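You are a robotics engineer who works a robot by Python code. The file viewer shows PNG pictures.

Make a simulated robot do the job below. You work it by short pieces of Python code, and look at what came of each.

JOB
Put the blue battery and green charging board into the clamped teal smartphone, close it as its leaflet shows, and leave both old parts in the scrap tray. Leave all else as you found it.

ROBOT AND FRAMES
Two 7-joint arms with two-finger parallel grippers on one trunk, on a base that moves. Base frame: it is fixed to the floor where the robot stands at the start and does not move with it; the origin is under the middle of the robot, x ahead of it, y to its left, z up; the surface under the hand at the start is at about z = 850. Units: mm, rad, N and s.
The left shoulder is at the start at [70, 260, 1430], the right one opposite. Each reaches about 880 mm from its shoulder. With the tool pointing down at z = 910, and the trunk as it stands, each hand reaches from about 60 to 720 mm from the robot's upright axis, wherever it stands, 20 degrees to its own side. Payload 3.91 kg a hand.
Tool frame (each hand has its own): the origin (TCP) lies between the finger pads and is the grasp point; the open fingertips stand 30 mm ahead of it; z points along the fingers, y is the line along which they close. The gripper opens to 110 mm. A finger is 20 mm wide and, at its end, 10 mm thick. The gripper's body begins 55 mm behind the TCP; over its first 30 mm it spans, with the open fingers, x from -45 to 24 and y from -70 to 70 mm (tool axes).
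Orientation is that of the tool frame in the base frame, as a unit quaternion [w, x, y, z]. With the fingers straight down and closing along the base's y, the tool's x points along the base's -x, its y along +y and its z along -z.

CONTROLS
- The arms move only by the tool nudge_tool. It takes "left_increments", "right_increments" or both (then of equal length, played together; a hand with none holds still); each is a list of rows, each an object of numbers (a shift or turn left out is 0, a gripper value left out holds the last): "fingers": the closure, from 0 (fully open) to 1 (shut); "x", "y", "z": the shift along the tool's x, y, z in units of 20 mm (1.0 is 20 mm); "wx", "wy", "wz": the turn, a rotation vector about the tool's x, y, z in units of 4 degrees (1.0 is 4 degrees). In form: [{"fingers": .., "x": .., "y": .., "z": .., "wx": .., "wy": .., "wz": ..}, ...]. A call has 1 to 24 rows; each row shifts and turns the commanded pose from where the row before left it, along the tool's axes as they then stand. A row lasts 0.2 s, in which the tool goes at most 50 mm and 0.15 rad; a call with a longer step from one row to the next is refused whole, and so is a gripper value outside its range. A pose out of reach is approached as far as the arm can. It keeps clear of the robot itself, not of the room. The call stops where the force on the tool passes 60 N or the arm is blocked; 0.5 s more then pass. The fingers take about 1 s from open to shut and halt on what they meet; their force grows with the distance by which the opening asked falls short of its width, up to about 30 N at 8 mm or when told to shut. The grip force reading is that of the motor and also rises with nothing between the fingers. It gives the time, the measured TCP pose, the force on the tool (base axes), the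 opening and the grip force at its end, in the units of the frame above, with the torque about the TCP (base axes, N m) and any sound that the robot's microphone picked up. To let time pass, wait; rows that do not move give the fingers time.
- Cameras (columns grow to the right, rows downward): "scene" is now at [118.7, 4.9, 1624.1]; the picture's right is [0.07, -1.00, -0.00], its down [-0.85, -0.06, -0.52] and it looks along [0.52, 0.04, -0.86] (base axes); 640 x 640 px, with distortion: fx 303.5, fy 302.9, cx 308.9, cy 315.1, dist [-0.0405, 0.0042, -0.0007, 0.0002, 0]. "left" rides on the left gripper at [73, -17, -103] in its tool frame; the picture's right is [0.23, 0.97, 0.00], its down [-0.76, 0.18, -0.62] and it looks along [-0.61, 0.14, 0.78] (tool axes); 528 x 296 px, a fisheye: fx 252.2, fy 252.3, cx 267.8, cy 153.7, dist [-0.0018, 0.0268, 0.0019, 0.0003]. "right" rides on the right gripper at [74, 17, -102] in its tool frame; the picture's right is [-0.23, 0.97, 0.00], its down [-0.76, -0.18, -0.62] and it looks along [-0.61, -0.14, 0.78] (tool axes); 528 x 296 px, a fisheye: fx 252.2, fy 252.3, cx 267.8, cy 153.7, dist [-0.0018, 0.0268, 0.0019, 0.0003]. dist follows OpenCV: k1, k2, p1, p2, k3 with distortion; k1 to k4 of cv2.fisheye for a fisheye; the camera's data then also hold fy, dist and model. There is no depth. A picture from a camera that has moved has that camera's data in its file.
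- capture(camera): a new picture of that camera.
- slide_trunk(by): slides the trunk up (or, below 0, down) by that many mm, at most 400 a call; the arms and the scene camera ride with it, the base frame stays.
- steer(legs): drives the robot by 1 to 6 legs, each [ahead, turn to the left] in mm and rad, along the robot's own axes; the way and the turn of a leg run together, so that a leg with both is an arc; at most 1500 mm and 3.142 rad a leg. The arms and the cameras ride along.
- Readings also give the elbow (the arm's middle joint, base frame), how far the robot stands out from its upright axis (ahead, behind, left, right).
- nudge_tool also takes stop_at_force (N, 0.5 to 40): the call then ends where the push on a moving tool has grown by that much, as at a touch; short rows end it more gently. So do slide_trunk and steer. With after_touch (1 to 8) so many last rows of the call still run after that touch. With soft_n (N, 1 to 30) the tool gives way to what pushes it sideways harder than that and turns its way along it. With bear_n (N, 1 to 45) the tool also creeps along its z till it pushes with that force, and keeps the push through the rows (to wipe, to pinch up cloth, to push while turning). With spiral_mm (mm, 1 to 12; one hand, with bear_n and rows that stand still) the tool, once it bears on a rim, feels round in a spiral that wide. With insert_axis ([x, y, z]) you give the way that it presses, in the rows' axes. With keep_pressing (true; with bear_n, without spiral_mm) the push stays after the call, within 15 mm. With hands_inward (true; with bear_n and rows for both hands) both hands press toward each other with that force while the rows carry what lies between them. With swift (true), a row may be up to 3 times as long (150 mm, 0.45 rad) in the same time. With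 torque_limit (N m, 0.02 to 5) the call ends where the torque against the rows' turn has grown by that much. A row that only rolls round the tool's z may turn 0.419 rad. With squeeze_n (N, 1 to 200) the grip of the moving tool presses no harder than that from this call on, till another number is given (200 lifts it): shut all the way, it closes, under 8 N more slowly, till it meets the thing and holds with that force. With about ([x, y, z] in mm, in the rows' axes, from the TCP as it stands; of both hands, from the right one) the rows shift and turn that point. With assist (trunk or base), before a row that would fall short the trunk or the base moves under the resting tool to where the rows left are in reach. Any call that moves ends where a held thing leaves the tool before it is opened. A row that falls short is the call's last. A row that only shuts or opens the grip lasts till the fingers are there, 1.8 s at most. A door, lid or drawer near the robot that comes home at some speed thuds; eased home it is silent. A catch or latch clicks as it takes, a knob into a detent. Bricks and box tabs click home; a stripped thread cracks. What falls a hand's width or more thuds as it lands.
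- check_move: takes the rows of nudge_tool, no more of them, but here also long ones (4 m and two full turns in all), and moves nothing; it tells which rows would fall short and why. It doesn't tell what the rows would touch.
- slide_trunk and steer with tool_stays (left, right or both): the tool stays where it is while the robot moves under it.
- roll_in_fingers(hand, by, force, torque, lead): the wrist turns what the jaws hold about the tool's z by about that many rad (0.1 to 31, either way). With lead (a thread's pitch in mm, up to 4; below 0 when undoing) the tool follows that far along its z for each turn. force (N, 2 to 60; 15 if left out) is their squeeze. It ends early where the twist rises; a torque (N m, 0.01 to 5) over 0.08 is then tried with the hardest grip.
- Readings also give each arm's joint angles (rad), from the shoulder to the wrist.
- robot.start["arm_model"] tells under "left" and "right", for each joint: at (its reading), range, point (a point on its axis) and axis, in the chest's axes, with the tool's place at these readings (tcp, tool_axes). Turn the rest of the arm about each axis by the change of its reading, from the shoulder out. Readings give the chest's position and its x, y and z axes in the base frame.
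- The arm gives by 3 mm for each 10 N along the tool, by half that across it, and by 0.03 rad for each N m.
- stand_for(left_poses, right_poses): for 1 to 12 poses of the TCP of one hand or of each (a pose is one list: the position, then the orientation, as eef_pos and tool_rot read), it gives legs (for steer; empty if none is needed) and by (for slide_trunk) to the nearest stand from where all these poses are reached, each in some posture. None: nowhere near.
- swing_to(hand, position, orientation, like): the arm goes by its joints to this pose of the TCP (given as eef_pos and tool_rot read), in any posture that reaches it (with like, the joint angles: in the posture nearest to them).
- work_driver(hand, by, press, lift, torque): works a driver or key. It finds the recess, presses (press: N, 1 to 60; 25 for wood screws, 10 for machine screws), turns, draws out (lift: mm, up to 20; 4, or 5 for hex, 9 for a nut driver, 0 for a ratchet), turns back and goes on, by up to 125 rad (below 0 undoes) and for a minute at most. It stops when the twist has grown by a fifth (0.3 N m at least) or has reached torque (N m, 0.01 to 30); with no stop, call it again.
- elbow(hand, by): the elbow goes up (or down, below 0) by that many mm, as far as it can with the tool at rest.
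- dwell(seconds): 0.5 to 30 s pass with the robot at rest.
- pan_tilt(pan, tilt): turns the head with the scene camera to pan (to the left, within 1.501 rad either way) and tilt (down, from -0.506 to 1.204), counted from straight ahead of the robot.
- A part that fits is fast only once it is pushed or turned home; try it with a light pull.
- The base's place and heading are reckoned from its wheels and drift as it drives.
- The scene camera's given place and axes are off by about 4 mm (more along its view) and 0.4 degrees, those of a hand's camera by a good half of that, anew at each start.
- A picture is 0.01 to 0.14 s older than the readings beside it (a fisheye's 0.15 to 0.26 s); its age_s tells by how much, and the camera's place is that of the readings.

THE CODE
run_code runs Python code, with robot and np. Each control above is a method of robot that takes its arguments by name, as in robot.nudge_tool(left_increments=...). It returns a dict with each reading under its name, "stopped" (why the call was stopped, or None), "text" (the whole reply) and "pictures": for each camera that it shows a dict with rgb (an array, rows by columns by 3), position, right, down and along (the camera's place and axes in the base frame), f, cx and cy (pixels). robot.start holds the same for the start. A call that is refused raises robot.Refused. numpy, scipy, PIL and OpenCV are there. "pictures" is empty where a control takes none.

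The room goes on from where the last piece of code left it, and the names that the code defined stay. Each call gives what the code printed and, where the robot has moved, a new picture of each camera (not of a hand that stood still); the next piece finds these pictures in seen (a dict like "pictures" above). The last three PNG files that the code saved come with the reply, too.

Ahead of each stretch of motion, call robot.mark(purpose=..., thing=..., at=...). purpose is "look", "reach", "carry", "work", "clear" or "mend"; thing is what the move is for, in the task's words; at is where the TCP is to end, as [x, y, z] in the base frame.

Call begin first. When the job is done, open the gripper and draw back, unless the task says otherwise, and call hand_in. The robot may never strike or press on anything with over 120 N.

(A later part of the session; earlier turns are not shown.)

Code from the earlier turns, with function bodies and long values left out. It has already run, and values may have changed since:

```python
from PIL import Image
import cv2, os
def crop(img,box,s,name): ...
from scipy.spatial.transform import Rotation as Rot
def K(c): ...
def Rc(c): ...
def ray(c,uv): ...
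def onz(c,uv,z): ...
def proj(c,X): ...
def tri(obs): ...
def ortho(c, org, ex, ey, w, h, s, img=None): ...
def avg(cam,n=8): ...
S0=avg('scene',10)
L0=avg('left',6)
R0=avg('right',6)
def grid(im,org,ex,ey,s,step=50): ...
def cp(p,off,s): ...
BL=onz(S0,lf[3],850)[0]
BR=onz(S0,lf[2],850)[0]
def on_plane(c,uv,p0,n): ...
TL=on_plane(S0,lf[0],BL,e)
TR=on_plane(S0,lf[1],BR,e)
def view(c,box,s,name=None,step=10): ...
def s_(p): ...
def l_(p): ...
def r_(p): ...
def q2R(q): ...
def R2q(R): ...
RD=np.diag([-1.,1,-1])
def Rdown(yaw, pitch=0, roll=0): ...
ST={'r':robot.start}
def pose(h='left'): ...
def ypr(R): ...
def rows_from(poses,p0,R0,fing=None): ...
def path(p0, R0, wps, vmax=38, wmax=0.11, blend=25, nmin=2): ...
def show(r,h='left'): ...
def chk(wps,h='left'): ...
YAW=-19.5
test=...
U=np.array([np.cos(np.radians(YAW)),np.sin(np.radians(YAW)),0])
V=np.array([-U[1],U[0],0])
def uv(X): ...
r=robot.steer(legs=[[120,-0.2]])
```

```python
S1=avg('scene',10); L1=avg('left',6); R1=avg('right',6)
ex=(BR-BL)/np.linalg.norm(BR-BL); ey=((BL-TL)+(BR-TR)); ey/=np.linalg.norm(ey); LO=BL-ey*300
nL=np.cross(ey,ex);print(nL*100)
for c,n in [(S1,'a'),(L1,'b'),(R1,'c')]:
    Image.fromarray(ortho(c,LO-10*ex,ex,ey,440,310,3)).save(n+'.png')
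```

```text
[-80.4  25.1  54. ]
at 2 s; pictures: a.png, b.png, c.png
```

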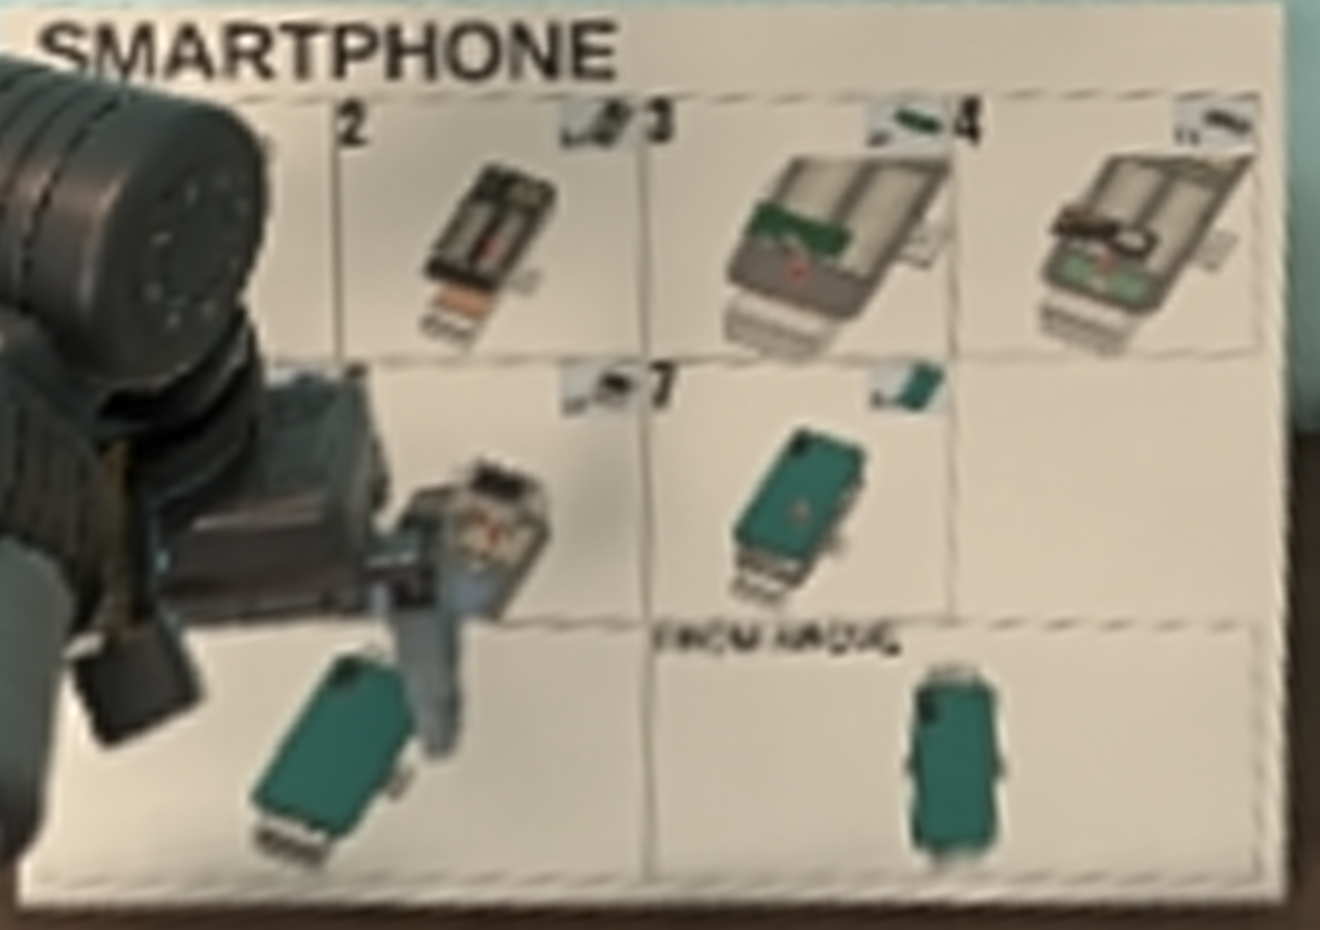

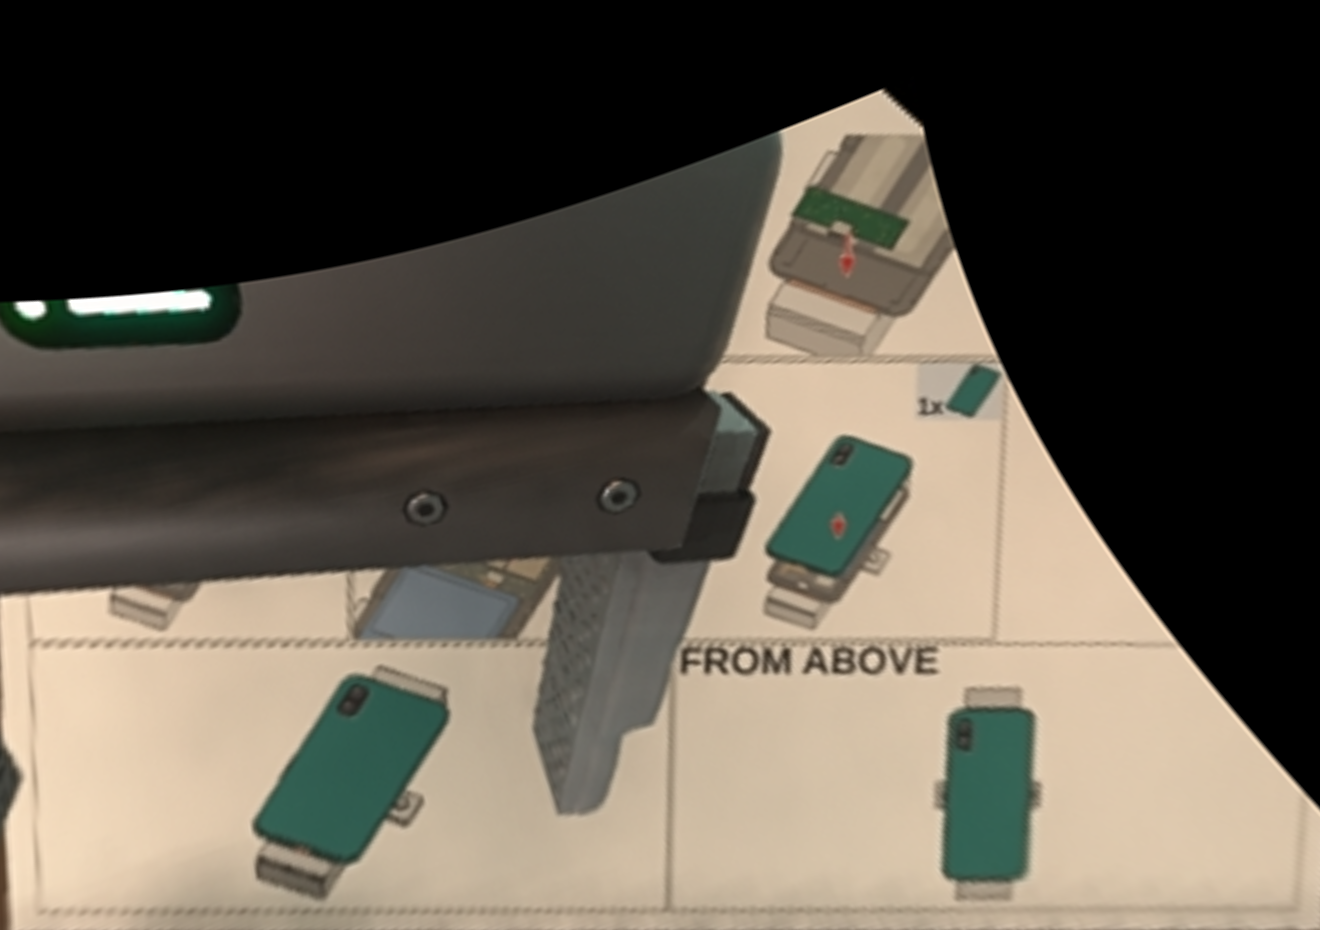

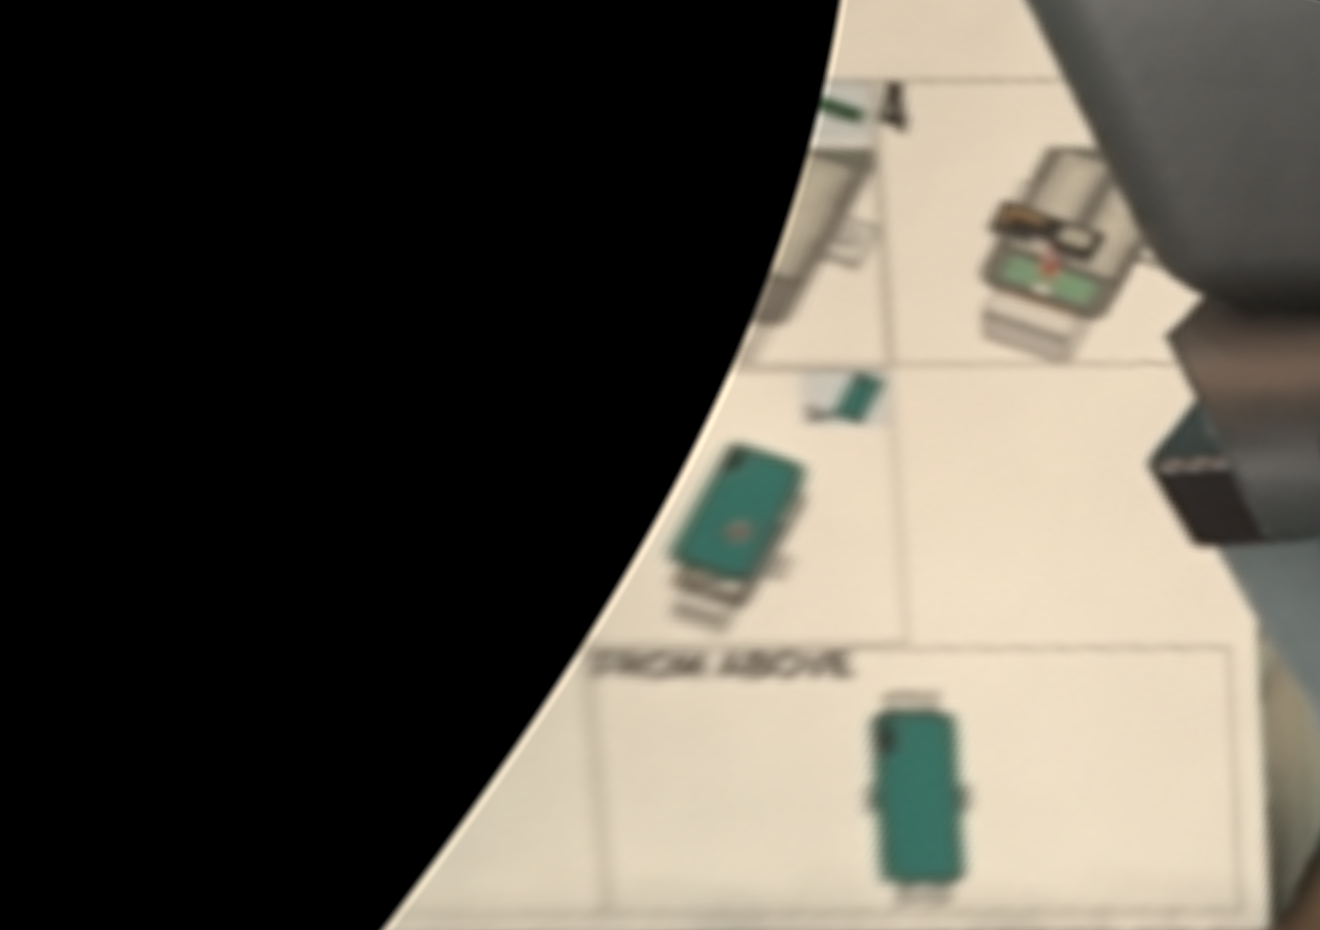

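```python
def W(u,v,z): return u*U+v*V+np.array([0,0,z],float)
def top(c,u0,u1,v0,v1,z,s,name=None,step=10,lines=False):
    # view from above in table axes: up = +u, left = +v
    o=ortho(c,W(u1,v1,z),-V,-U,v1-v0,u1-u0,s).copy()
    for v in range(int(np.ceil(v0/step))*step,int(v1),step):
        x=int(round((v1-v)*s)); cv2.line(o,(x,0),(x,o.shape[0] if lines else 8),(255,255,0),1)
        if v%(2*step)==0: cv2.putText(o,str(v),(x-12,20),0,0.4,(255,255,0),1)
    for u in range(int(np.ceil(u0/step))*step,int(u1),step):
        y=int(round((u1-u)*s)); cv2.line(o,(0,y),(o.shape[1] if lines else 8,y),(255,255,0),1)
        if u%(2*step)==0: cv2.putText(o,str(u),(10,y+4),0,0.4,(255,255,0),1)
    if name: Image.fromarray(o).save(name)
    return o
Image.fromarray(np.hstack([top(c,440,680,290,430,874,3.5) for c in (S0,L0,L1)])).save('a.png')
Image.fromarray(np.hstack([top(c,440,680,0,310,858,2.5) for c in (S0,S1)])).save('b.png')
Image.fromarray(np.hstack([top(c,440,720,400,580,870,2.5) for c in (S1,L0,L1)])).save('c.png')
```

```text
at 2 s; pictures: a.png, b.png, c.png
```

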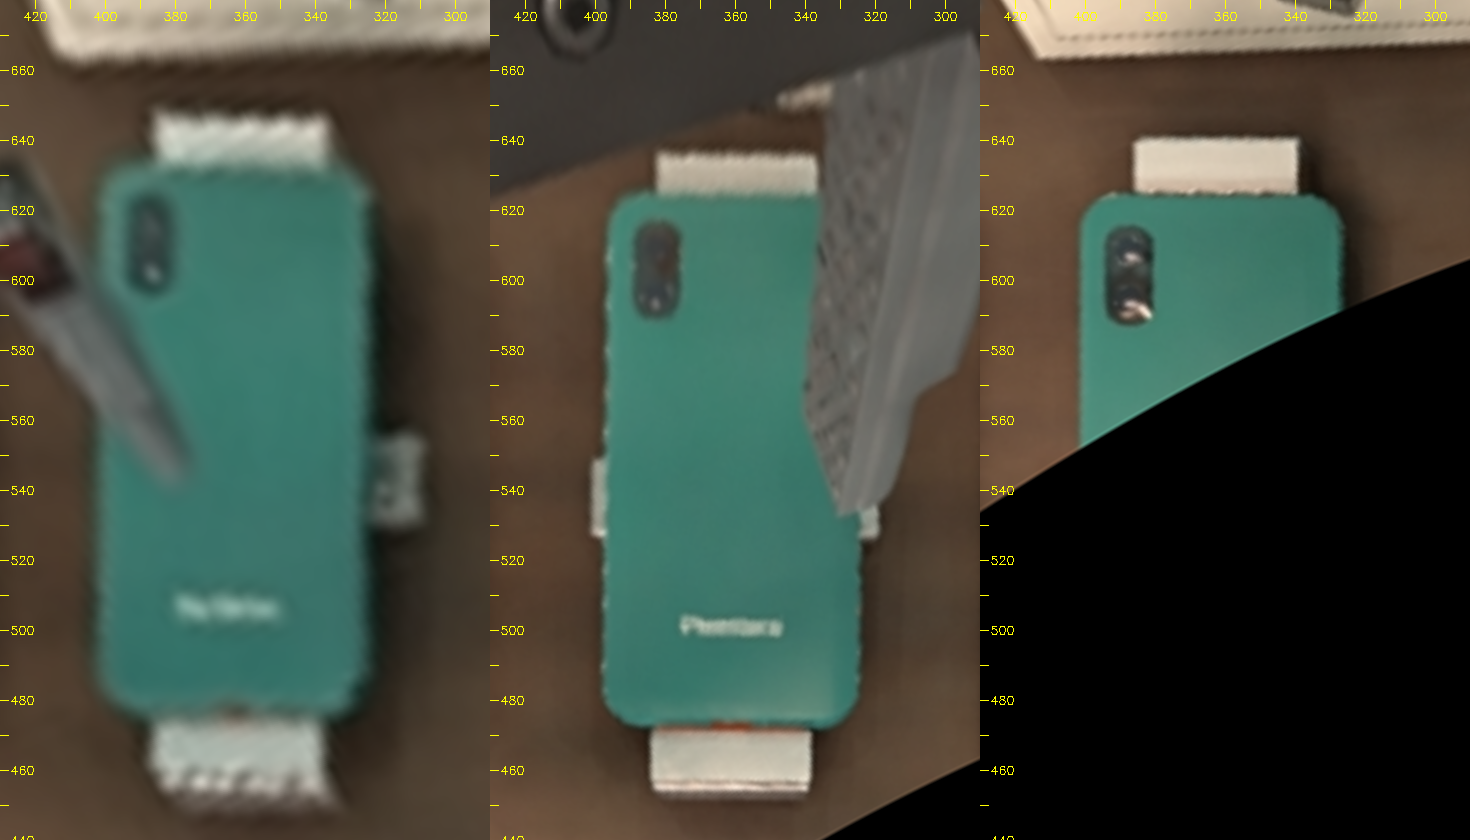

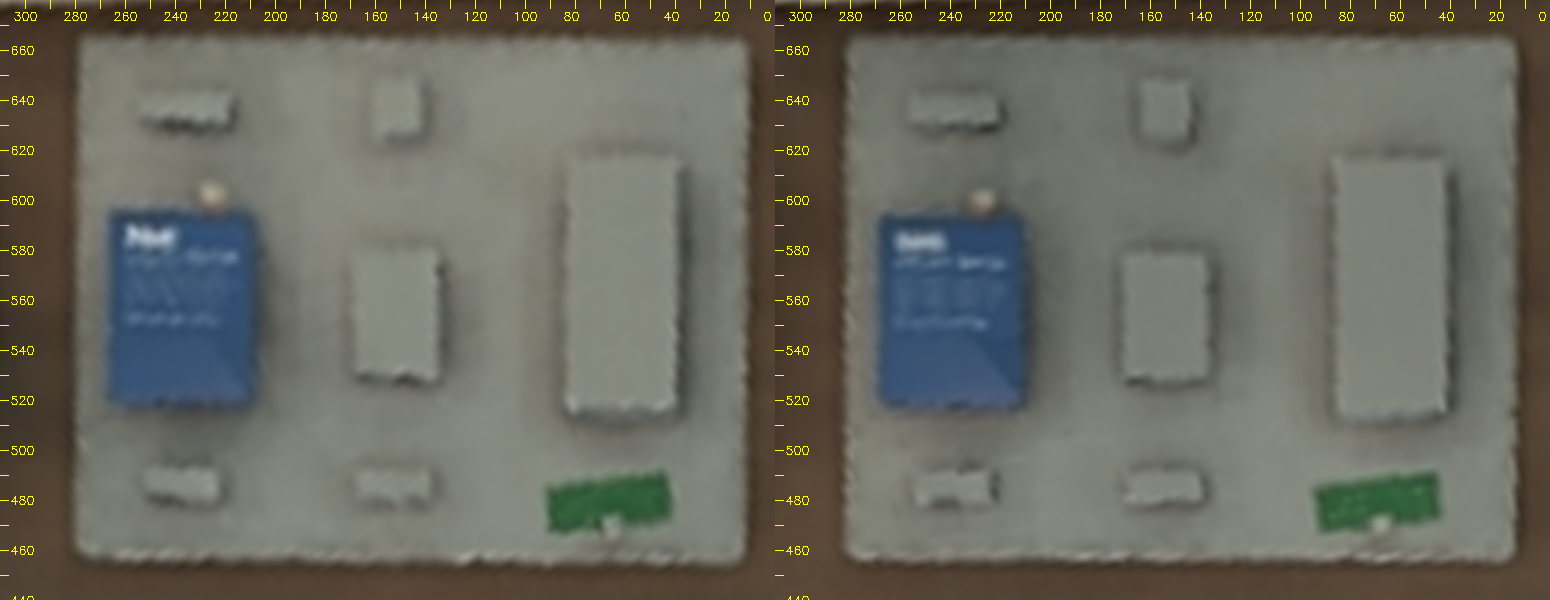

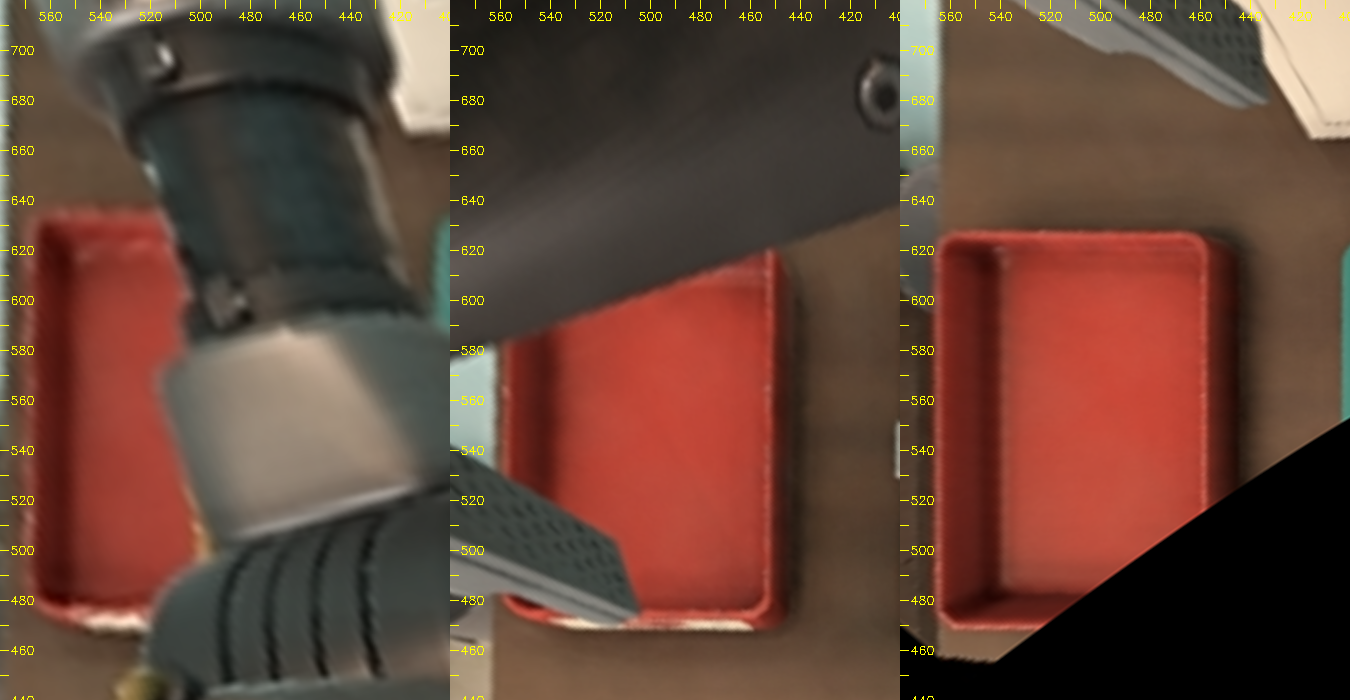

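```python
print(uv(L1['position']),uv(L0['position']))
view(L1,(270,0,400,85),10,'a.png')
view(R0,(470,40,528,150),10,'b.png')
view(S1,(200,300,260,380),12,'c.png')
```

```text
[ 587.8  296.7 1098. ] [ 411.8  354.6 1095.7]
at 2 s; pictures: a.png, b.png, c.png
```

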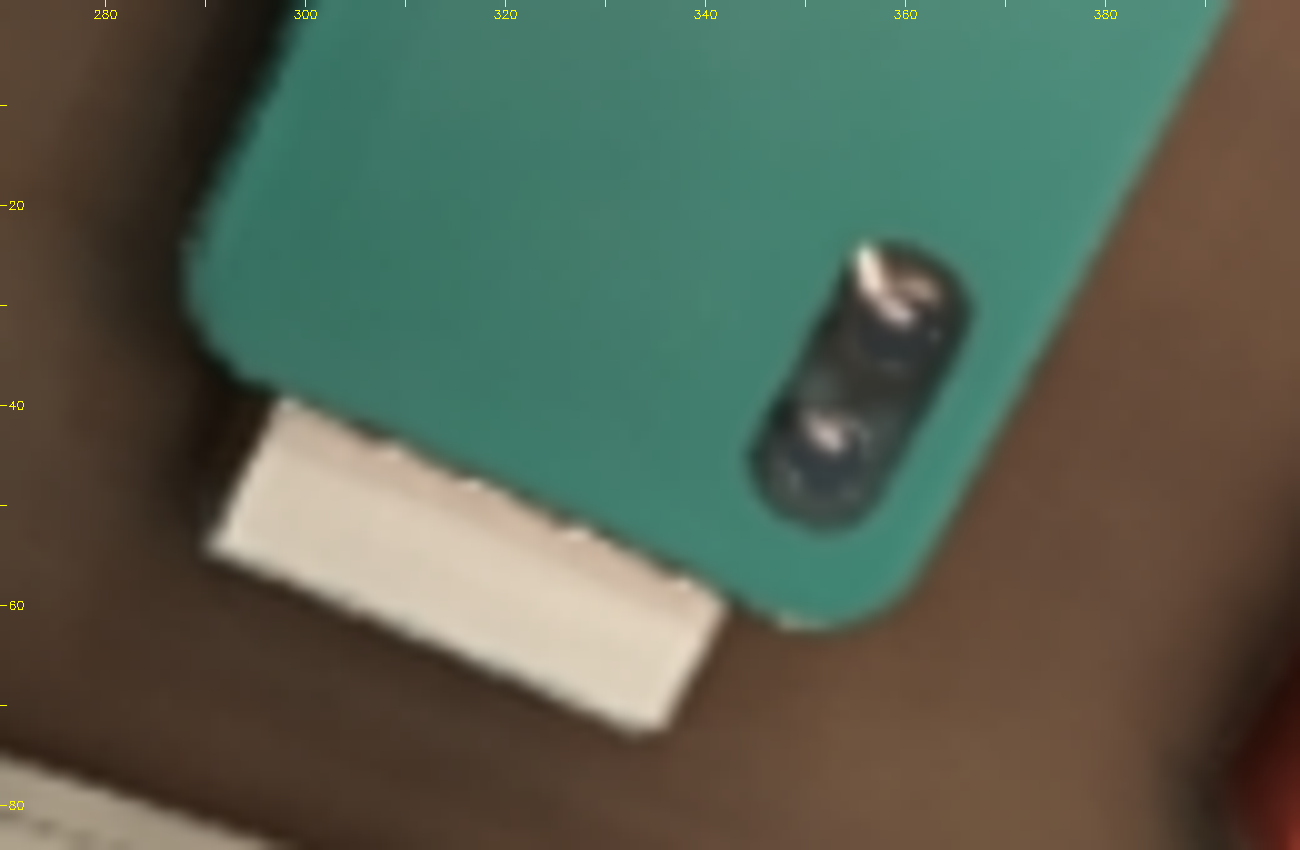

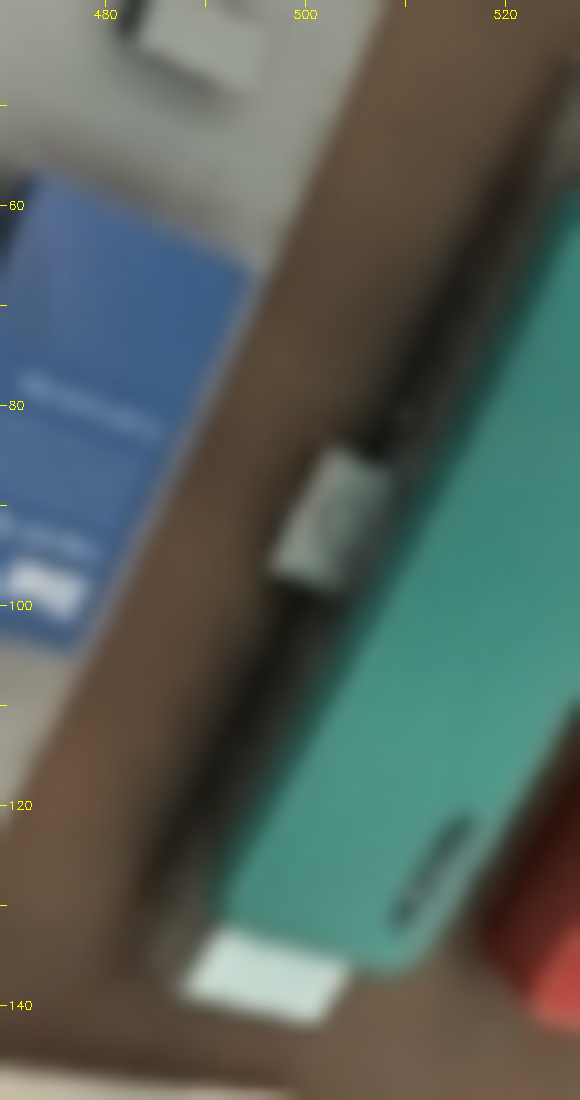

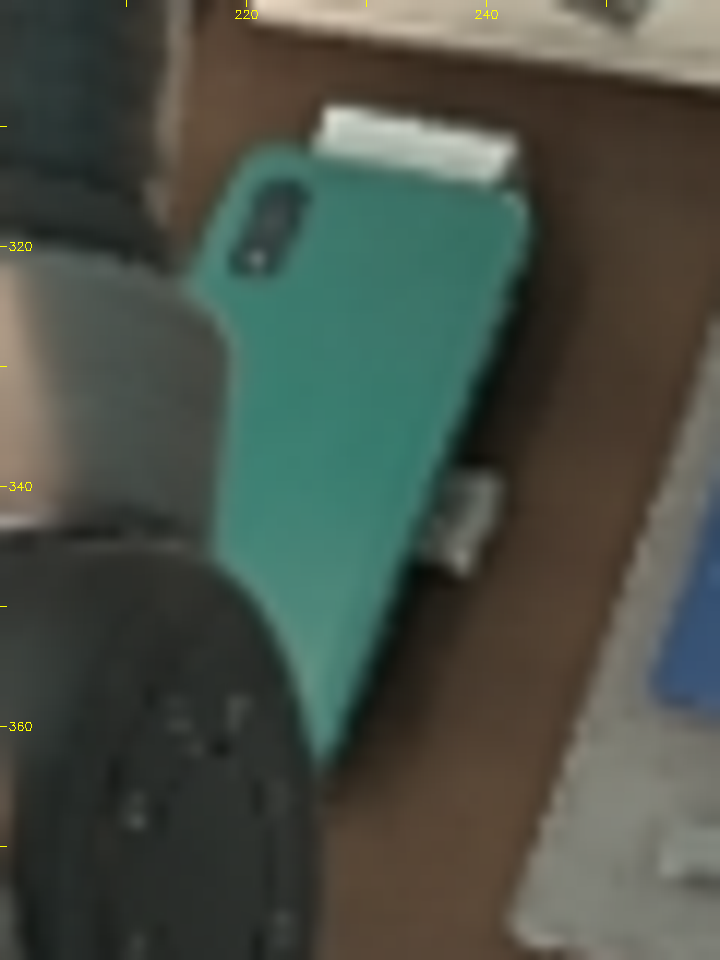

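```python
LOG=[]
def fv(op): return float(np.clip(1-op/110,0,1))
def go(wps,op=None,f_from=0.0,f_to=1.0,h='left',vmax=38,blend=25,tail=0,nmin=2,**kw):
    p,R=pose(h); ps=path(p,R,wps,vmax=vmax,blend=blend,nmin=nmin); n=len(ps); fing=None
    if op is not None:
        f0=ST.get('f'+h,0.0); f1=fv(op)
        fing=[f0+(f1-f0)*float(np.clip(((i+1)/n-f_from)/(f_to-f_from),0,1)) for i in range(n)]
    rows=rows_from(ps,p,R,fing)+[{'x':0.0}]*tail
    r=robot.nudge_tool(**{h+'_increments':rows},**kw)
    if op is not None: ST['f'+h]=fv(op)
    ST['r']=r; LOG.append(r); rep(r,h); return r
def rep(r,h='left'):
    R=q2R(r[h+'_tool_rot']); a=ypr(R); F=np.array(r[h+'_contact_force']);M=np.array(r[h+'_moment'])
    print('t',r['time'],'uvz',uv(r[h+'_eef_pos']),'dyaw,pitch,roll',np.round(a-[YAW,0,0],2).tolist(),'Fuvz',uv(F),'Muvz',np.round(uv(M),2).tolist(),'open',r[h+'_opening'],'grip',r[h+'_grip_force'],'stopped',r['stopped'])
    for l in r['text'].split('\n'):
        if not any(l.startswith(k) for k in ['time','left_eef','left_tool','left_contact_force:','left_moment','left_open','left_grip','left_joint','left_elbow','right_','trunk travel','robot x','stands out','chest','head pan']): print('   |',l)
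RT=Rdown(YAW)
robot.mark(purpose='reach',thing='back cover of the teal smartphone',at=W(549,364,935).tolist())
r=go([(W(549,364,935),RT)],op=88)
print(r['left_joint angles'],r['left_elbow'],r['chest position'])
L2=avg('left',6)
view(L2,(100,0,440,200),4,'a.png')
top(L2,440,680,290,430,874,4,'b.png')
```

```text
t 4.2 uvz [627.9 336.6 977.6] dyaw,pitch,roll [5.83, -0.01, 0.11] Fuvz [-0.1  0.7  0.9] Muvz [-0.03, -0.03, 0.04] open 99.0 grip 0.2 stopped None
   | left hand out of reach, approached as far as the arm can: row 3 (row 3: the arm would meet the robot's body; short by 27.0 mm and 0.035 rad)
   | left joints allow a turn about the tool's z of: [0.0, -3.665]
[0.48, -0.169, 0.358, 1.415, -0.908, -1.967, 0.576] [421.7, 139.1, 1111.0] [119.3, -11.7, 1429.9]
at 4 s; pictures: scene, left, a.png, b.png
```

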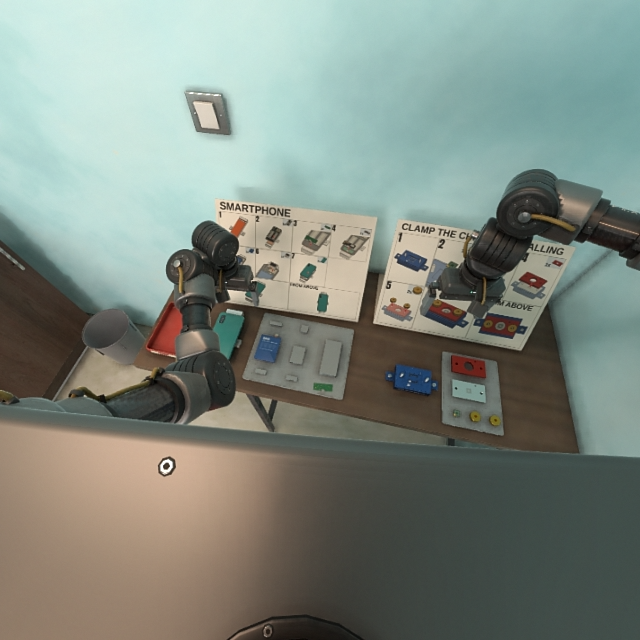

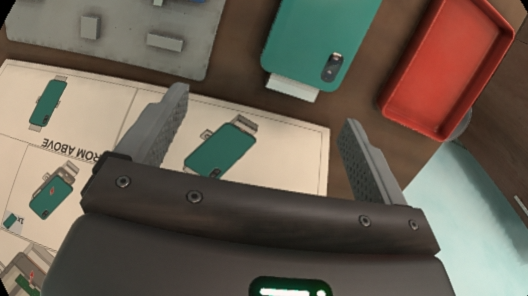

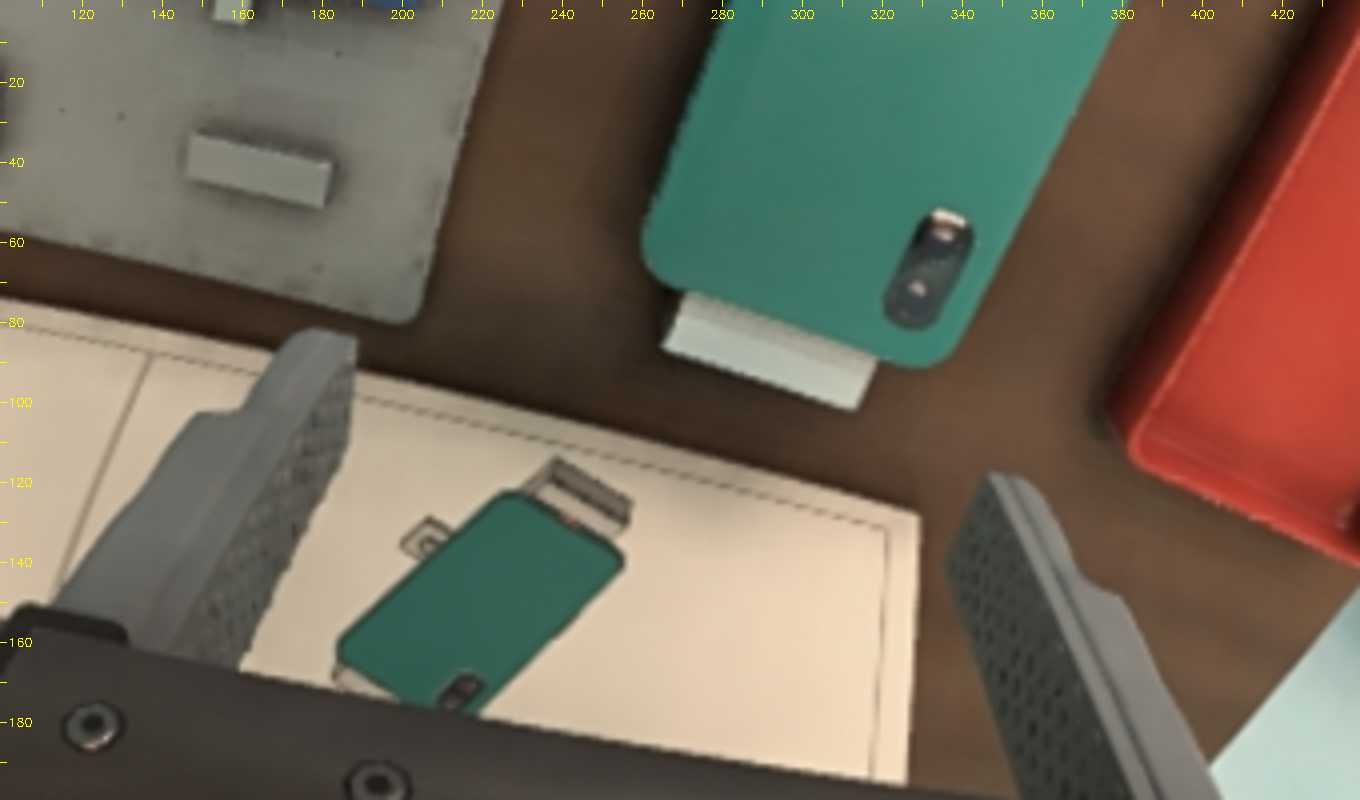

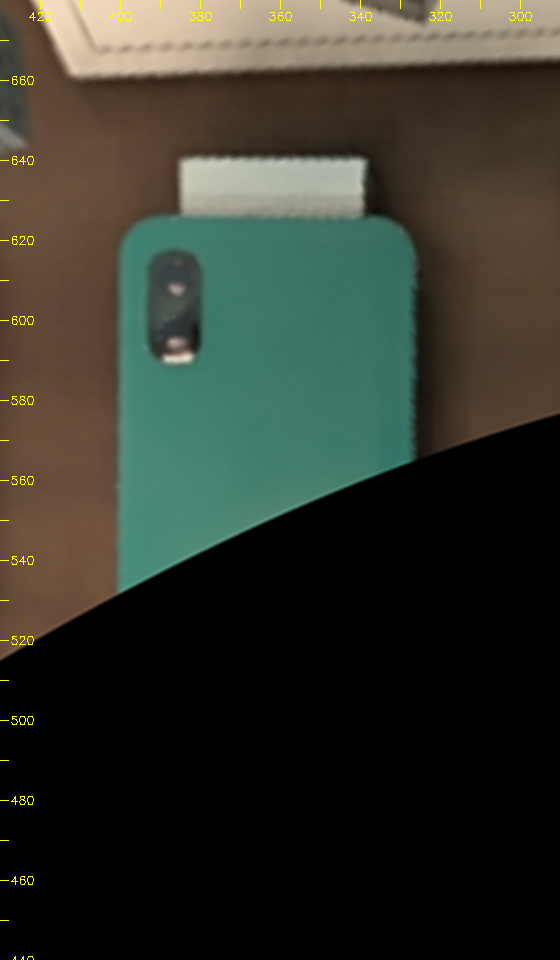

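```python
from scipy.optimize import least_squares
AM=robot.start['arm_model']['left']
def fk(q,r=None,full=False):
    r=r or ST['r']; R=np.eye(3);t=np.zeros(3);pts=[]
    for i in range(7):
        a=np.array(AM['axis'][i]);a=a/np.linalg.norm(a);p=np.array(AM['point'][i])
        pts.append(R@p+t)
        Ri=Rot.from_rotvec(a*(q[i]-AM['at'][i])).as_matrix()
        t=R@(p-Ri@p)+t;R=R@Ri
    C=np.array(r['chest axes']).T;c=np.array(r['chest position'])
    P_=C@(R@np.array(AM['tcp'])+t)+c;Rt=C@R@np.array(AM['tool_axes']).T
    if full: return P_,Rt,[C@x+c for x in pts]
    return P_,Rt
q=ST['r']['left_joint angles'];P_,Rt,pts=fk(q,full=True);print(P_,ST['r']['left_eef_pos'],pts[3],ST['r']['left_elbow'],ypr(Rt))
lo=np.array(AM['range'])[:,0];hi=np.array(AM['range'])[:,1]
def ik(p,R,q0,q2=None):
    def f(q):
        a,b=fk(q);e=list((a-p)/100)+list(Rot.from_matrix(b@R.T).as_rotvec())
        if q2 is not None: e.append((q[1]-q2)*0.3)
        return np.r_[e,1e-3*(q-q0)]
    s=least_squares(f,np.clip(q0,lo+1e-3,hi-1e-3),bounds=(lo,hi));return s.x,np.linalg.norm(s.fun[:6])
targets={'cover':W(549,364,935),'far':W(610,350,900),'near':W(485,364,900),'tray':W(550,505,900),'bigrest':W(562,65,890),'board':W(478,70,882),'shieldrest':W(632,155,888),'hi':W(549,364,970)}
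for n,t in targets.items():
    print(n);q0=np.array([0.5,0.3,-0.6,1.4,0.3,-1.6,0.3])
    for q2 in [-0.1,0.1,0.3,0.5,0.7,0.9]:
        qq,e=ik(t,RT,q0,q2);q0=qq
        print('  ',np.round(qq,2).tolist(),'err %.3f'%e,'margin %.2f'%np.min(np.minimum(qq-lo,hi-qq)),'elbow',fk(qq,full=True)[2][3])
```

```text
[704.7 107.8 978. ] [704.2, 107.7, 977.6] [ 423.7  138.4 1111. ] [421.7, 139.1, 1111.0] [-13.7   0.1   0.2]
cover
   [0.22, -0.1, 0.26, 1.66, -0.51, -1.88, 0.11] err 0.000 margin 0.12 elbow [ 341.2  178.5 1067.9]
   [0.21, 0.1, -0.18, 1.67, 0.45, -1.88, -0.41] err 0.000 margin 0.13 elbow [ 350.2  240.  1067.1]
   [0.35, 0.27, -0.62, 1.55, 1.28, -2.01, -0.86] err 0.002 margin 0.00 elbow [ 404.6  282.5 1092.4]
   [0.36, 0.28, -0.65, 1.56, 1.32, -2.01, -0.87] err 0.016 margin 0.00 elbow [ 406.8  285.6 1094. ]
   [0.37, 0.29, -0.68, 1.56, 1.35, -2.01, -0.87] err 0.029 margin 0.00 elbow [ 409.   288.5 1095.5]
   [0.37, 0.31, -0.71, 1.56, 1.38, -2.01, -0.87] err 0.042 margin 0.00 elbow [ 411.   291.2 1097.1]
far
   [0.37, -0.03, 0.16, 1.3, -0.67, -1.7, 0.38] err 0.004 margin 0.31 elbow [ 401.   192.2 1088.6]
   [0.37, 0.01, -0.2, 1.31, 0.62, -1.7, -0.57] err 0.005 margin 0.31 elbow [ 399.5  194.  1087.7]
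   [0.37, 0.01, -0.21, 1.31, 0.62, -1.7, -0.57] err 0.015 margin 0.31 elbow [ 400.2  195.6 1087.9]
   [0.37, 0.02, -0.23, 1.31, 0.62, -1.7, -0.56] err 0.025 margin 0.31 elbow [ 400.7  197.2 1087.9]
   [0.37, 0.02, -0.24, 1.31, 0.62, -1.7, -0.55] err 0.034 margin 0.30 elbow [ 401.1  198.9 1088. ]
   [0.37, 0.03, -0.25, 1.31, 0.62, -1.71, -0.54] err 0.044 margin 0.30 elbow [ 401.4  200.5 1088. ]
near
   [0.04, -0.1, 0.27, 1.77, -0.47, -1.81, 0.05] err 0.000 margin 0.20 elbow [ 276.4  191.9 1054. ]
   [0.02, 0.1, -0.15, 1.77, 0.46, -1.8, -0.44] err 0.000 margin 0.20 elbow [ 284.7  254.3 1053.8]
   [0.18, 0.3, -0.61, 1.67, 1.35, -1.93, -0.9] err 0.000 margin 0.08 elbow [ 348.   304.5 1074. ]
   [0.23, 0.34, -0.71, 1.65, 1.47, -1.97, -0.93] err 0.012 margin 0.00 elbow [ 363.4  313.6 1081.2]
   [0.24, 0.35, -0.73, 1.65, 1.47, -1.98, -0.9] err 0.025 margin 0.00 elbow [ 366.4  316.3 1082.9]
   [0.25, 0.36, -0.76, 1.65, 1.47, -1.99, -0.89] err 0.038 margin 0.00 elbow [ 369.2  318.9 1084.6]
tray
   [0.32, 0.08, 0.5, 1.38, -0.56, -1.72, -0.09] err 0.009 margin 0.29 elbow [ 388.3  244.5 1081.2]
   [0.28, 0.1, 0.32, 1.41, 0.03, -1.71, -0.5] err 0.000 margin 0.30 elbow [ 379.2  249.6 1077.7]
   [0.4, 0.16, -0.02, 1.21, 1.26, -1.73, -1.45] err 0.009 margin 0.21 elbow [ 422.6  255.1 1098.6]
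   [0.41, 0.17, -0.04, 1.19, 1.29, -1.75, -1.46] err 0.022 margin 0.17 elbow [ 425.7  257.4 1100.5]
   [0.42, 0.18, -0.07, 1.18, 1.34, -1.76, -1.49] err 0.036 margin 0.13 elbow [ 429.2  259.7 1102.7]
   [0.43, 0.2, -0.11, 1.15, 1.4, -1.78, -1.53] err 0.050 margin 0.07 elbow [ 433.6  262.1 1105.5]
bigrest
   [0.29, -0.21, -0.61, 1.29, -0.05, -1.65, 0.55] err 0.006 margin 0.19 elbow [ 346.7  108.8 1086.5]
   [0.29, -0.21, -0.62, 1.3, -0.06, -1.64, 0.57] err 0.016 margin 0.20 elbow [ 346.8  110.8 1085.9]
   [0.29, -0.2, -0.63, 1.3, -0.06, -1.64, 0.58] err 0.027 margin 0.20 elbow [ 346.9  112.8 1085.2]
   [0.29, -0.19, -0.64, 1.31, -0.07, -1.63, 0.6] err 0.037 margin 0.21 elbow [ 347.1  115.  1084.5]
   [0.29, -0.19, -0.65, 1.32, -0.08, -1.63, 0.62] err 0.048 margin 0.21 elbow [ 347.3  117.2 1083.9]
   [0.29, -0.18, -0.66, 1.32, -0.1, -1.62, 0.64] err 0.060 margin 0.22 elbow [ 347.6  119.5 1083.2]
board
   [0.12, -0.1, -0.76, 1.55, 0.06, -1.71, 0.56] err 0.000 margin 0.30 elbow [ 292.4  158.7 1060.8]
   [0.16, -0.08, -0.91, 1.54, 0.49, -1.71, 0.28] err 0.010 margin 0.30 elbow [ 304.4  160.3 1062.5]
   [0.16, -0.07, -0.91, 1.54, 0.47, -1.71, 0.3] err 0.021 margin 0.30 elbow [ 305.1  162.6 1062.2]
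   [0.16, -0.07, -0.92, 1.55, 0.46, -1.7, 0.32] err 0.032 margin 0.30 elbow [ 305.8  164.9 1061.9]
   [0.16, -0.06, -0.93, 1.55, 0.45, -1.7, 0.35] err 0.043 margin 0.31 elbow [ 306.5  167.3 1061.6]
   [0.16, -0.05, -0.94, 1.56, 0.43, -1.69, 0.37] err 0.055 margin 0.31 elbow [ 307.2  169.8 1061.3]
shieldrest
   [0.62, -0.1, -0.42, 0.89, -1.12, -1.39, 1.37] err 0.000 margin 0.30 elbow [ 464.2  132.9 1140. ]
   [0.98, 0.01, -1.41, 0.83, -1.24, -0.52, 2.11] err 0.009 margin 0.23 elbow [ 545.1  138.8 1224.4]
   [0.98, 0.02, -1.42, 0.87, -1.23, -0.51, 2.13] err 0.025 margin 0.24 elbow [ 546.5  144.9 1224. ]
   [0.98, 0.04, -1.43, 0.9, -1.21, -0.51, 2.14] err 0.041 margin 0.25 elbow [ 547.7  150.5 1223.5]
   [0.98, 0.05, -1.44, 0.93, -1.2, -0.51, 2.15] err 0.055 margin 0.27 elbow [ 548.6  155.8 1222.9]
   [0.98, 0.06, -1.44, 0.95, -1.19, -0.51, 2.16] err 0.070 margin 0.28 elbow [ 549.4  160.8 1222.3]
hi
   [0.23, -0.1, 0.22, 1.76, -0.37, -1.99, 0.0] err 0.000 margin 0.02 elbow [ 345.9  176.4 1069.5]
   [0.22, 0.1, -0.15, 1.76, 0.32, -1.98, -0.32] err 0.000 margin 0.02 elbow [ 355.9  240.  1068.8]
   [0.27, 0.22, -0.38, 1.74, 0.74, -2.01, -0.5] err 0.015 margin 0.00 elbow [ 376.4  274.8 1078.9]
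   [0.29, 0.26, -0.47, 1.74, 0.88, -2.01, -0.55] err 0.037 margin 0.00 elbow [ 383.9  286.8 1083.7]
   [0.3, 0.29, -0.54, 1.74, 0.98, -2.01, -0.59] err 0.057 margin 0.00 elbow [ 390.1  295.6 1087.9]
   [0.32, 0.32, -0.6, 1.74, 1.06, -2.01, -0.61] err 0.074 margin 0.00 elbow [ 395.5  302.7 1091.8]
at 4 s; pictures: none, as the robot has not moved
```

```python
AX=[np.array(a)/np.linalg.norm(a) for a in AM['axis']];PT=[np.array(p) for p in AM['point']]
def rod(a,t):
    Kx=np.array([[0,-a[2],a[1]],[a[2],0,-a[0]],[-a[1],a[0],0]]);return np.eye(3)+np.sin(t)*Kx+(1-np.cos(t))*Kx@Kx
def fkJ(q,dz=0):
    r=ST['r'];R=np.array(r['chest axes']).T;t=np.array(r['chest position'])+[0,0,dz];ps=[];ax=[]
    for i in range(7):
        ps.append(R@PT[i]+t);ax.append(R@AX[i]);Ri=rod(AX[i],q[i]-AM['at'][i]);t=R@(PT[i]-Ri@PT[i])+t;R=R@Ri
    P_=R@np.array(AM['tcp'])+t;Rt=R@np.array(AM['tool_axes']).T
    J=np.array([np.r_[np.cross(ax[i],P_-ps[i])/300,ax[i]] for i in range(7)]).T
    return P_,Rt,J,ps
def ik2(p,R,q,dz=0,it=60):
    q=q.copy()
    for k in range(it):
        a,b,J,ps=fkJ(q,dz);e=np.r_[(p-a)/300,Rot.from_matrix(R@b.T).as_rotvec()]
        if np.linalg.norm(e)<1e-4: return q,ps,np.linalg.svd(J)[1][-1]
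        d=J.T@np.linalg.solve(J@J.T+1e-4*np.eye(6),e);d*=min(1,0.4/np.abs(d).max());q=np.clip(q+d,lo,hi)
    return None
rng=np.random.default_rng(0)
for dz in (0,-120,-240):
  print('dz',dz)
  for n,t in targets.items():
    sols=[s for s in (ik2(t,RT,rng.uniform(lo,hi),dz) for k in range(70)) if s]
    out=[]
    for s in sols:
        q=s[0];out.append((np.min(np.minimum(q-lo,hi-q)),q,s[1][3],s[2]))
    for name,sel in (('low',[o for o in out if o[1][5]<-1.2]),('out',[o for o in out if o[1][5]>=-1.2])):
        if sel:
            o=max(sel,key=lambda o:o[0]);print('  ',n,name,len(sel),'m %.2f'%o[0],np.round(o[1],2).tolist(),o[2],'sv %.2f'%o[3])
```

```text
dz 0
   cover low 5 m 0.14 [0.19, 0.05, -0.06, 1.68, 0.2, -1.87, -0.27] [ 342.   224.7 1064.5] sv 0.43
   cover out 14 m 0.49 [1.32, 0.58, -2.03, 1.61, -0.98, -0.23, 2.44] [ 587.2  346.4 1333.3] sv 0.43
   far low 18 m 0.32 [0.43, -0.01, -0.27, 1.21, 1.05, -1.69, -0.94] [ 417.1  182.3 1098. ] sv 0.27
   far out 8 m 0.46 [1.29, 0.39, -2.1, 1.26, -0.89, -0.07, 2.34] [ 597.4  280.7 1315.2] sv 0.35
   near low 10 m 0.19 [0.06, -0.13, 0.34, 1.76, -0.63, -1.82, 0.14] [ 280.9  180.9 1055.8] sv 0.33
   near out 12 m 0.42 [1.09, 0.68, -1.83, 1.72, -1.05, -0.44, 2.39] [ 549.1  387.6 1278. ] sv 0.42
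   tray low 12 m 0.30 [0.28, 0.1, 0.3, 1.41, 0.09, -1.71, -0.54] [ 379.3  250.2 1077.7] sv 0.47
   tray out 10 m 0.52 [1.16, 0.78, -1.85, 1.3, -0.95, -0.14, 1.95] [ 545.1  416.6 1305. ] sv 0.37
   bigrest low 11 m 0.19 [0.29, -0.22, -0.6, 1.29, -0.09, -1.65, 0.58] [ 347.1  107.8 1087. ] sv 0.46
   bigrest out 9 m 0.27 [1.09, -0.13, -1.84, 1.08, -1.16, -0.33, 2.64] [ 542.1   88.1 1250.3] sv 0.31
   board low 16 m 0.29 [0.17, -0.09, -0.93, 1.52, 0.62, -1.72, 0.18] [ 307.8  156.3 1063.9] sv 0.36
   board out 11 m 0.13 [1.01, -0.05, -1.85, 1.41, -1.23, -0.51, 2.87] [ 538.3  120.9 1223.2] sv 0.40
   shieldrest low 16 m 0.30 [0.61, -0.1, -0.41, 0.89, -1.12, -1.4, 1.36] [ 463.7  132.8 1139.6] sv 0.25
   shieldrest out 12 m 0.36 [1.19, -0.04, -2.0, 0.93, -1.03, -0.08, 2.47] [ 568.4  117.8 1277.7] sv 0.26
   hi low 3 m 0.03 [0.21, 0.05, -0.05, 1.76, 0.14, -1.98, -0.23] [ 349.7  223.3 1066.8] sv 0.45
   hi out 13 m 0.26 [1.53, 0.52, -2.3, 1.72, -0.83, -0.14, 2.59] [ 604.4  327.4 1396.4] sv 0.44
dz -120
   cover out 16 m 0.35 [1.64, 0.62, -2.11, 1.88, -1.07, -0.1, 2.65] [ 595.8  359.8 1315.1] sv 0.44
   far out 8 m 0.34 [1.61, 0.45, -2.22, 1.58, -0.93, 0.03, 2.56] [ 612.3  299.  1304.6] sv 0.41
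   near out 11 m 0.26 [1.41, 0.73, -1.92, 2.03, -1.21, -0.31, 2.69] [ 574.1  398.8 1252.3] sv 0.41
   tray out 18 m 0.44 [1.56, 0.86, -2.13, 1.63, -1.01, -0.03, 2.19] [ 554.7  440.  1291.6] sv 0.42
   bigrest out 6 m 0.02 [1.38, -0.1, -1.87, 1.45, -1.27, -0.16, 2.98] [ 584.    93.3 1228.6] sv 0.38
   board out 5 m 0.13 [1.65, -0.27, -2.35, 1.83, -0.77, -0.1, -2.83] [ 566.9   38.2 1318.5] sv 0.45
   shieldrest low 9 m 0.05 [0.45, -0.19, -0.41, 1.47, 0.06, -1.96, 0.25] [407.3 112.2 990.5] sv 0.51
   shieldrest out 10 m 0.26 [1.46, 0.04, -2.0, 1.33, -1.12, -0.0, 2.74] [ 604.6  142.2 1256.1] sv 0.35
   hi out 7 m 0.30 [1.74, 0.62, -2.15, 1.94, -1.08, -0.03, 2.7] [ 593.4  360.8 1348.1] sv 0.45
dz -240
   cover out 9 m 0.25 [1.91, 0.65, -2.06, 2.02, -1.21, 0.12, 2.75] [ 578.4  373.9 1280.5] sv 0.44
   far out 6 m 0.35 [1.86, 0.5, -2.18, 1.75, -1.07, 0.17, 2.65] [ 599.4  318.2 1270.7] sv 0.42
   near out 16 m 0.12 [1.75, 0.76, -1.94, 2.24, -1.3, -0.05, 2.88] [ 572.8  406.  1231.2] sv 0.42
   tray out 18 m 0.21 [1.81, 0.92, -2.05, 1.78, -1.26, 0.08, 2.27] [ 537.2  460.4 1235.6] sv 0.42
   bigrest out 5 m 0.10 [1.99, -0.24, -2.3, 1.74, -0.7, 0.28, -2.9] [ 549.8   52.6 1317.5] sv 0.43
   board out 5 m 0.22 [1.91, -0.19, -2.13, 2.02, -0.88, 0.05, -2.73] [ 565.4   66.4 1295.1] sv 0.45
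   shieldrest out 8 m 0.04 [1.57, 0.11, -1.71, 1.47, -1.43, 0.02, 2.8] [ 613.2  164.8 1187.3] sv 0.36
   hi out 7 m 0.14 [1.92, 0.68, -1.93, 2.03, -1.33, 0.18, 2.75] [ 573.5  382.2 1285.3] sv 0.44
at 4 s; pictures: none, as the robot has not moved
```

```python
q0=np.array(ST['r']['left_joint angles'])
def handpts(P_,Rt):
    loc=[(0,55,30),(0,-55,30),(-45,70,-55),(-45,-70,-55),(24,70,-55),(24,-70,-55),(-55,50,-130),(-55,-50,-130),(95,-17,-90)]
    return np.array([P_+Rt@np.array(l) for l in loc])
for zt in (950,):
    s=ik2(W(549,364,zt),RT,np.array([1.32,0.58,-2.03,1.61,-0.98,-0.23,2.44]));q1=s[0];print(np.round(q1,2).tolist())
    for t in np.linspace(0,1,11):
        P_,Rt,J,ps=fkJ(q0+(q1-q0)*t);H=handpts(P_,Rt)
        print('%.1f'%t,uv(P_),ypr(Rt),'minz %.0f'%H[:,2].min(),'leaflet %.0f'%(((H-BL)@nL).min()),'elbow',uv(ps[3]))
# null-space path at the present pose
p,R=pose();q=q0.copy()
for sg in (1,-1):
    q=q0.copy();prev=None
    for k in range(400):
        a,b,J,ps=fkJ(q);nv=np.linalg.svd(J)[2][-1]
        if prev is None: nv*=sg*np.sign(nv[2])
        elif nv@prev<0: nv=-nv
        prev=nv;q=q+0.03*nv;a,b,J,ps=fkJ(q);q=q+np.linalg.pinv(J)@np.r_[(p-a)/300,Rot.from_matrix(R@b.T).as_rotvec()]
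        if k%25==0: print(sg,k,np.round(q,2).tolist(),ps[3],'m %.2f'%np.min(np.minimum(q-lo,hi-q)))
        if np.min(np.minimum(q-lo,hi-q))<-0.3: break
```

```text
[1.35, 0.59, -2.02, 1.65, -1.01, -0.23, 2.46]
0.0 [628.3 336.8 978. ] [-13.7   0.1   0.2] minz 948 leaflet 97 elbow [ 353.2  271.9 1111. ]
0.1 [ 701.7  318.3 1040.9] [-14.4  16.    3.9] minz 1009 leaflet 61 elbow [ 379.4  297.2 1128.5]
0.2 [ 751.6  283.  1097.1] [-17.5  29.5   5.2] minz 1067 leaflet 48 elbow [ 402.1  321.9 1148.4]
0.3 [ 777.9  238.7 1135.9] [-22.3  39.5   5.1] minz 1109 leaflet 49 elbow [ 421.1  346.4 1170.2]
0.4 [ 783.3  195.7 1150.6] [-27.8  45.3   4.2] minz 1127 leaflet 50 elbow [ 436.1  370.9 1193.4]
0.5 [ 771.9  164.9 1139.8] [-32.9  46.4   2.7] minz 1117 leaflet 49 elbow [ 447.2  395.8 1217.5]
0.6 [ 747.5  155.5 1107.7] [-36.1  43.1   0.4] minz 1086 leaflet 49 elbow [ 454.2  421.1 1242.2]
0.7 [ 712.8  172.7 1062.6] [-36.6  35.8  -2.1] minz 1037 leaflet 52 elbow [ 456.9  447.1 1267.5]
0.8 [ 668.7  217.  1014.8] [-34.2  25.4  -3.6] minz 985 leaflet 65 elbow [ 455.3  473.5 1292.9]
0.9 [614.4 283.7 974.7] [-28.7  13.   -3.3] minz 942 leaflet 95 elbow [ 449.   500.1 1318.3]
1.0 [549. 364. 950.] [-19.5   0.   -0. ] minz 920 leaflet 149 elbow [ 438.   526.4 1343.4]
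1 0 [0.48, -0.17, 0.37, 1.41, -0.93, -1.97, 0.59] [ 424.5  137.2 1111.9] m 0.04
1 25 [0.61, -0.26, 0.68, 1.26, -1.47, -2.13, 0.91] [ 451.5  107.5 1140. ] m -0.12
-1 0 [0.48, -0.17, 0.35, 1.42, -0.88, -1.96, 0.56] [ 422.8  139.5 1110.2] m 0.04
-1 25 [0.41, -0.07, 0.08, 1.49, -0.3, -1.91, 0.2] [ 410.5  169.6 1096.6] m 0.09
-1 50 [0.42, 0.03, -0.19, 1.49, 0.29, -1.91, -0.16] [ 417.8  198.  1096.5] m 0.09
-1 75 [0.49, 0.11, -0.45, 1.42, 0.88, -1.96, -0.52] [ 443.1  218.5 1110. ] m 0.04
-1 100 [0.62, 0.19, -0.75, 1.28, 1.42, -2.11, -0.85] [ 480.6  231.  1137. ] m -0.10
at 4 s; pictures: none, as the robot has not moved
```

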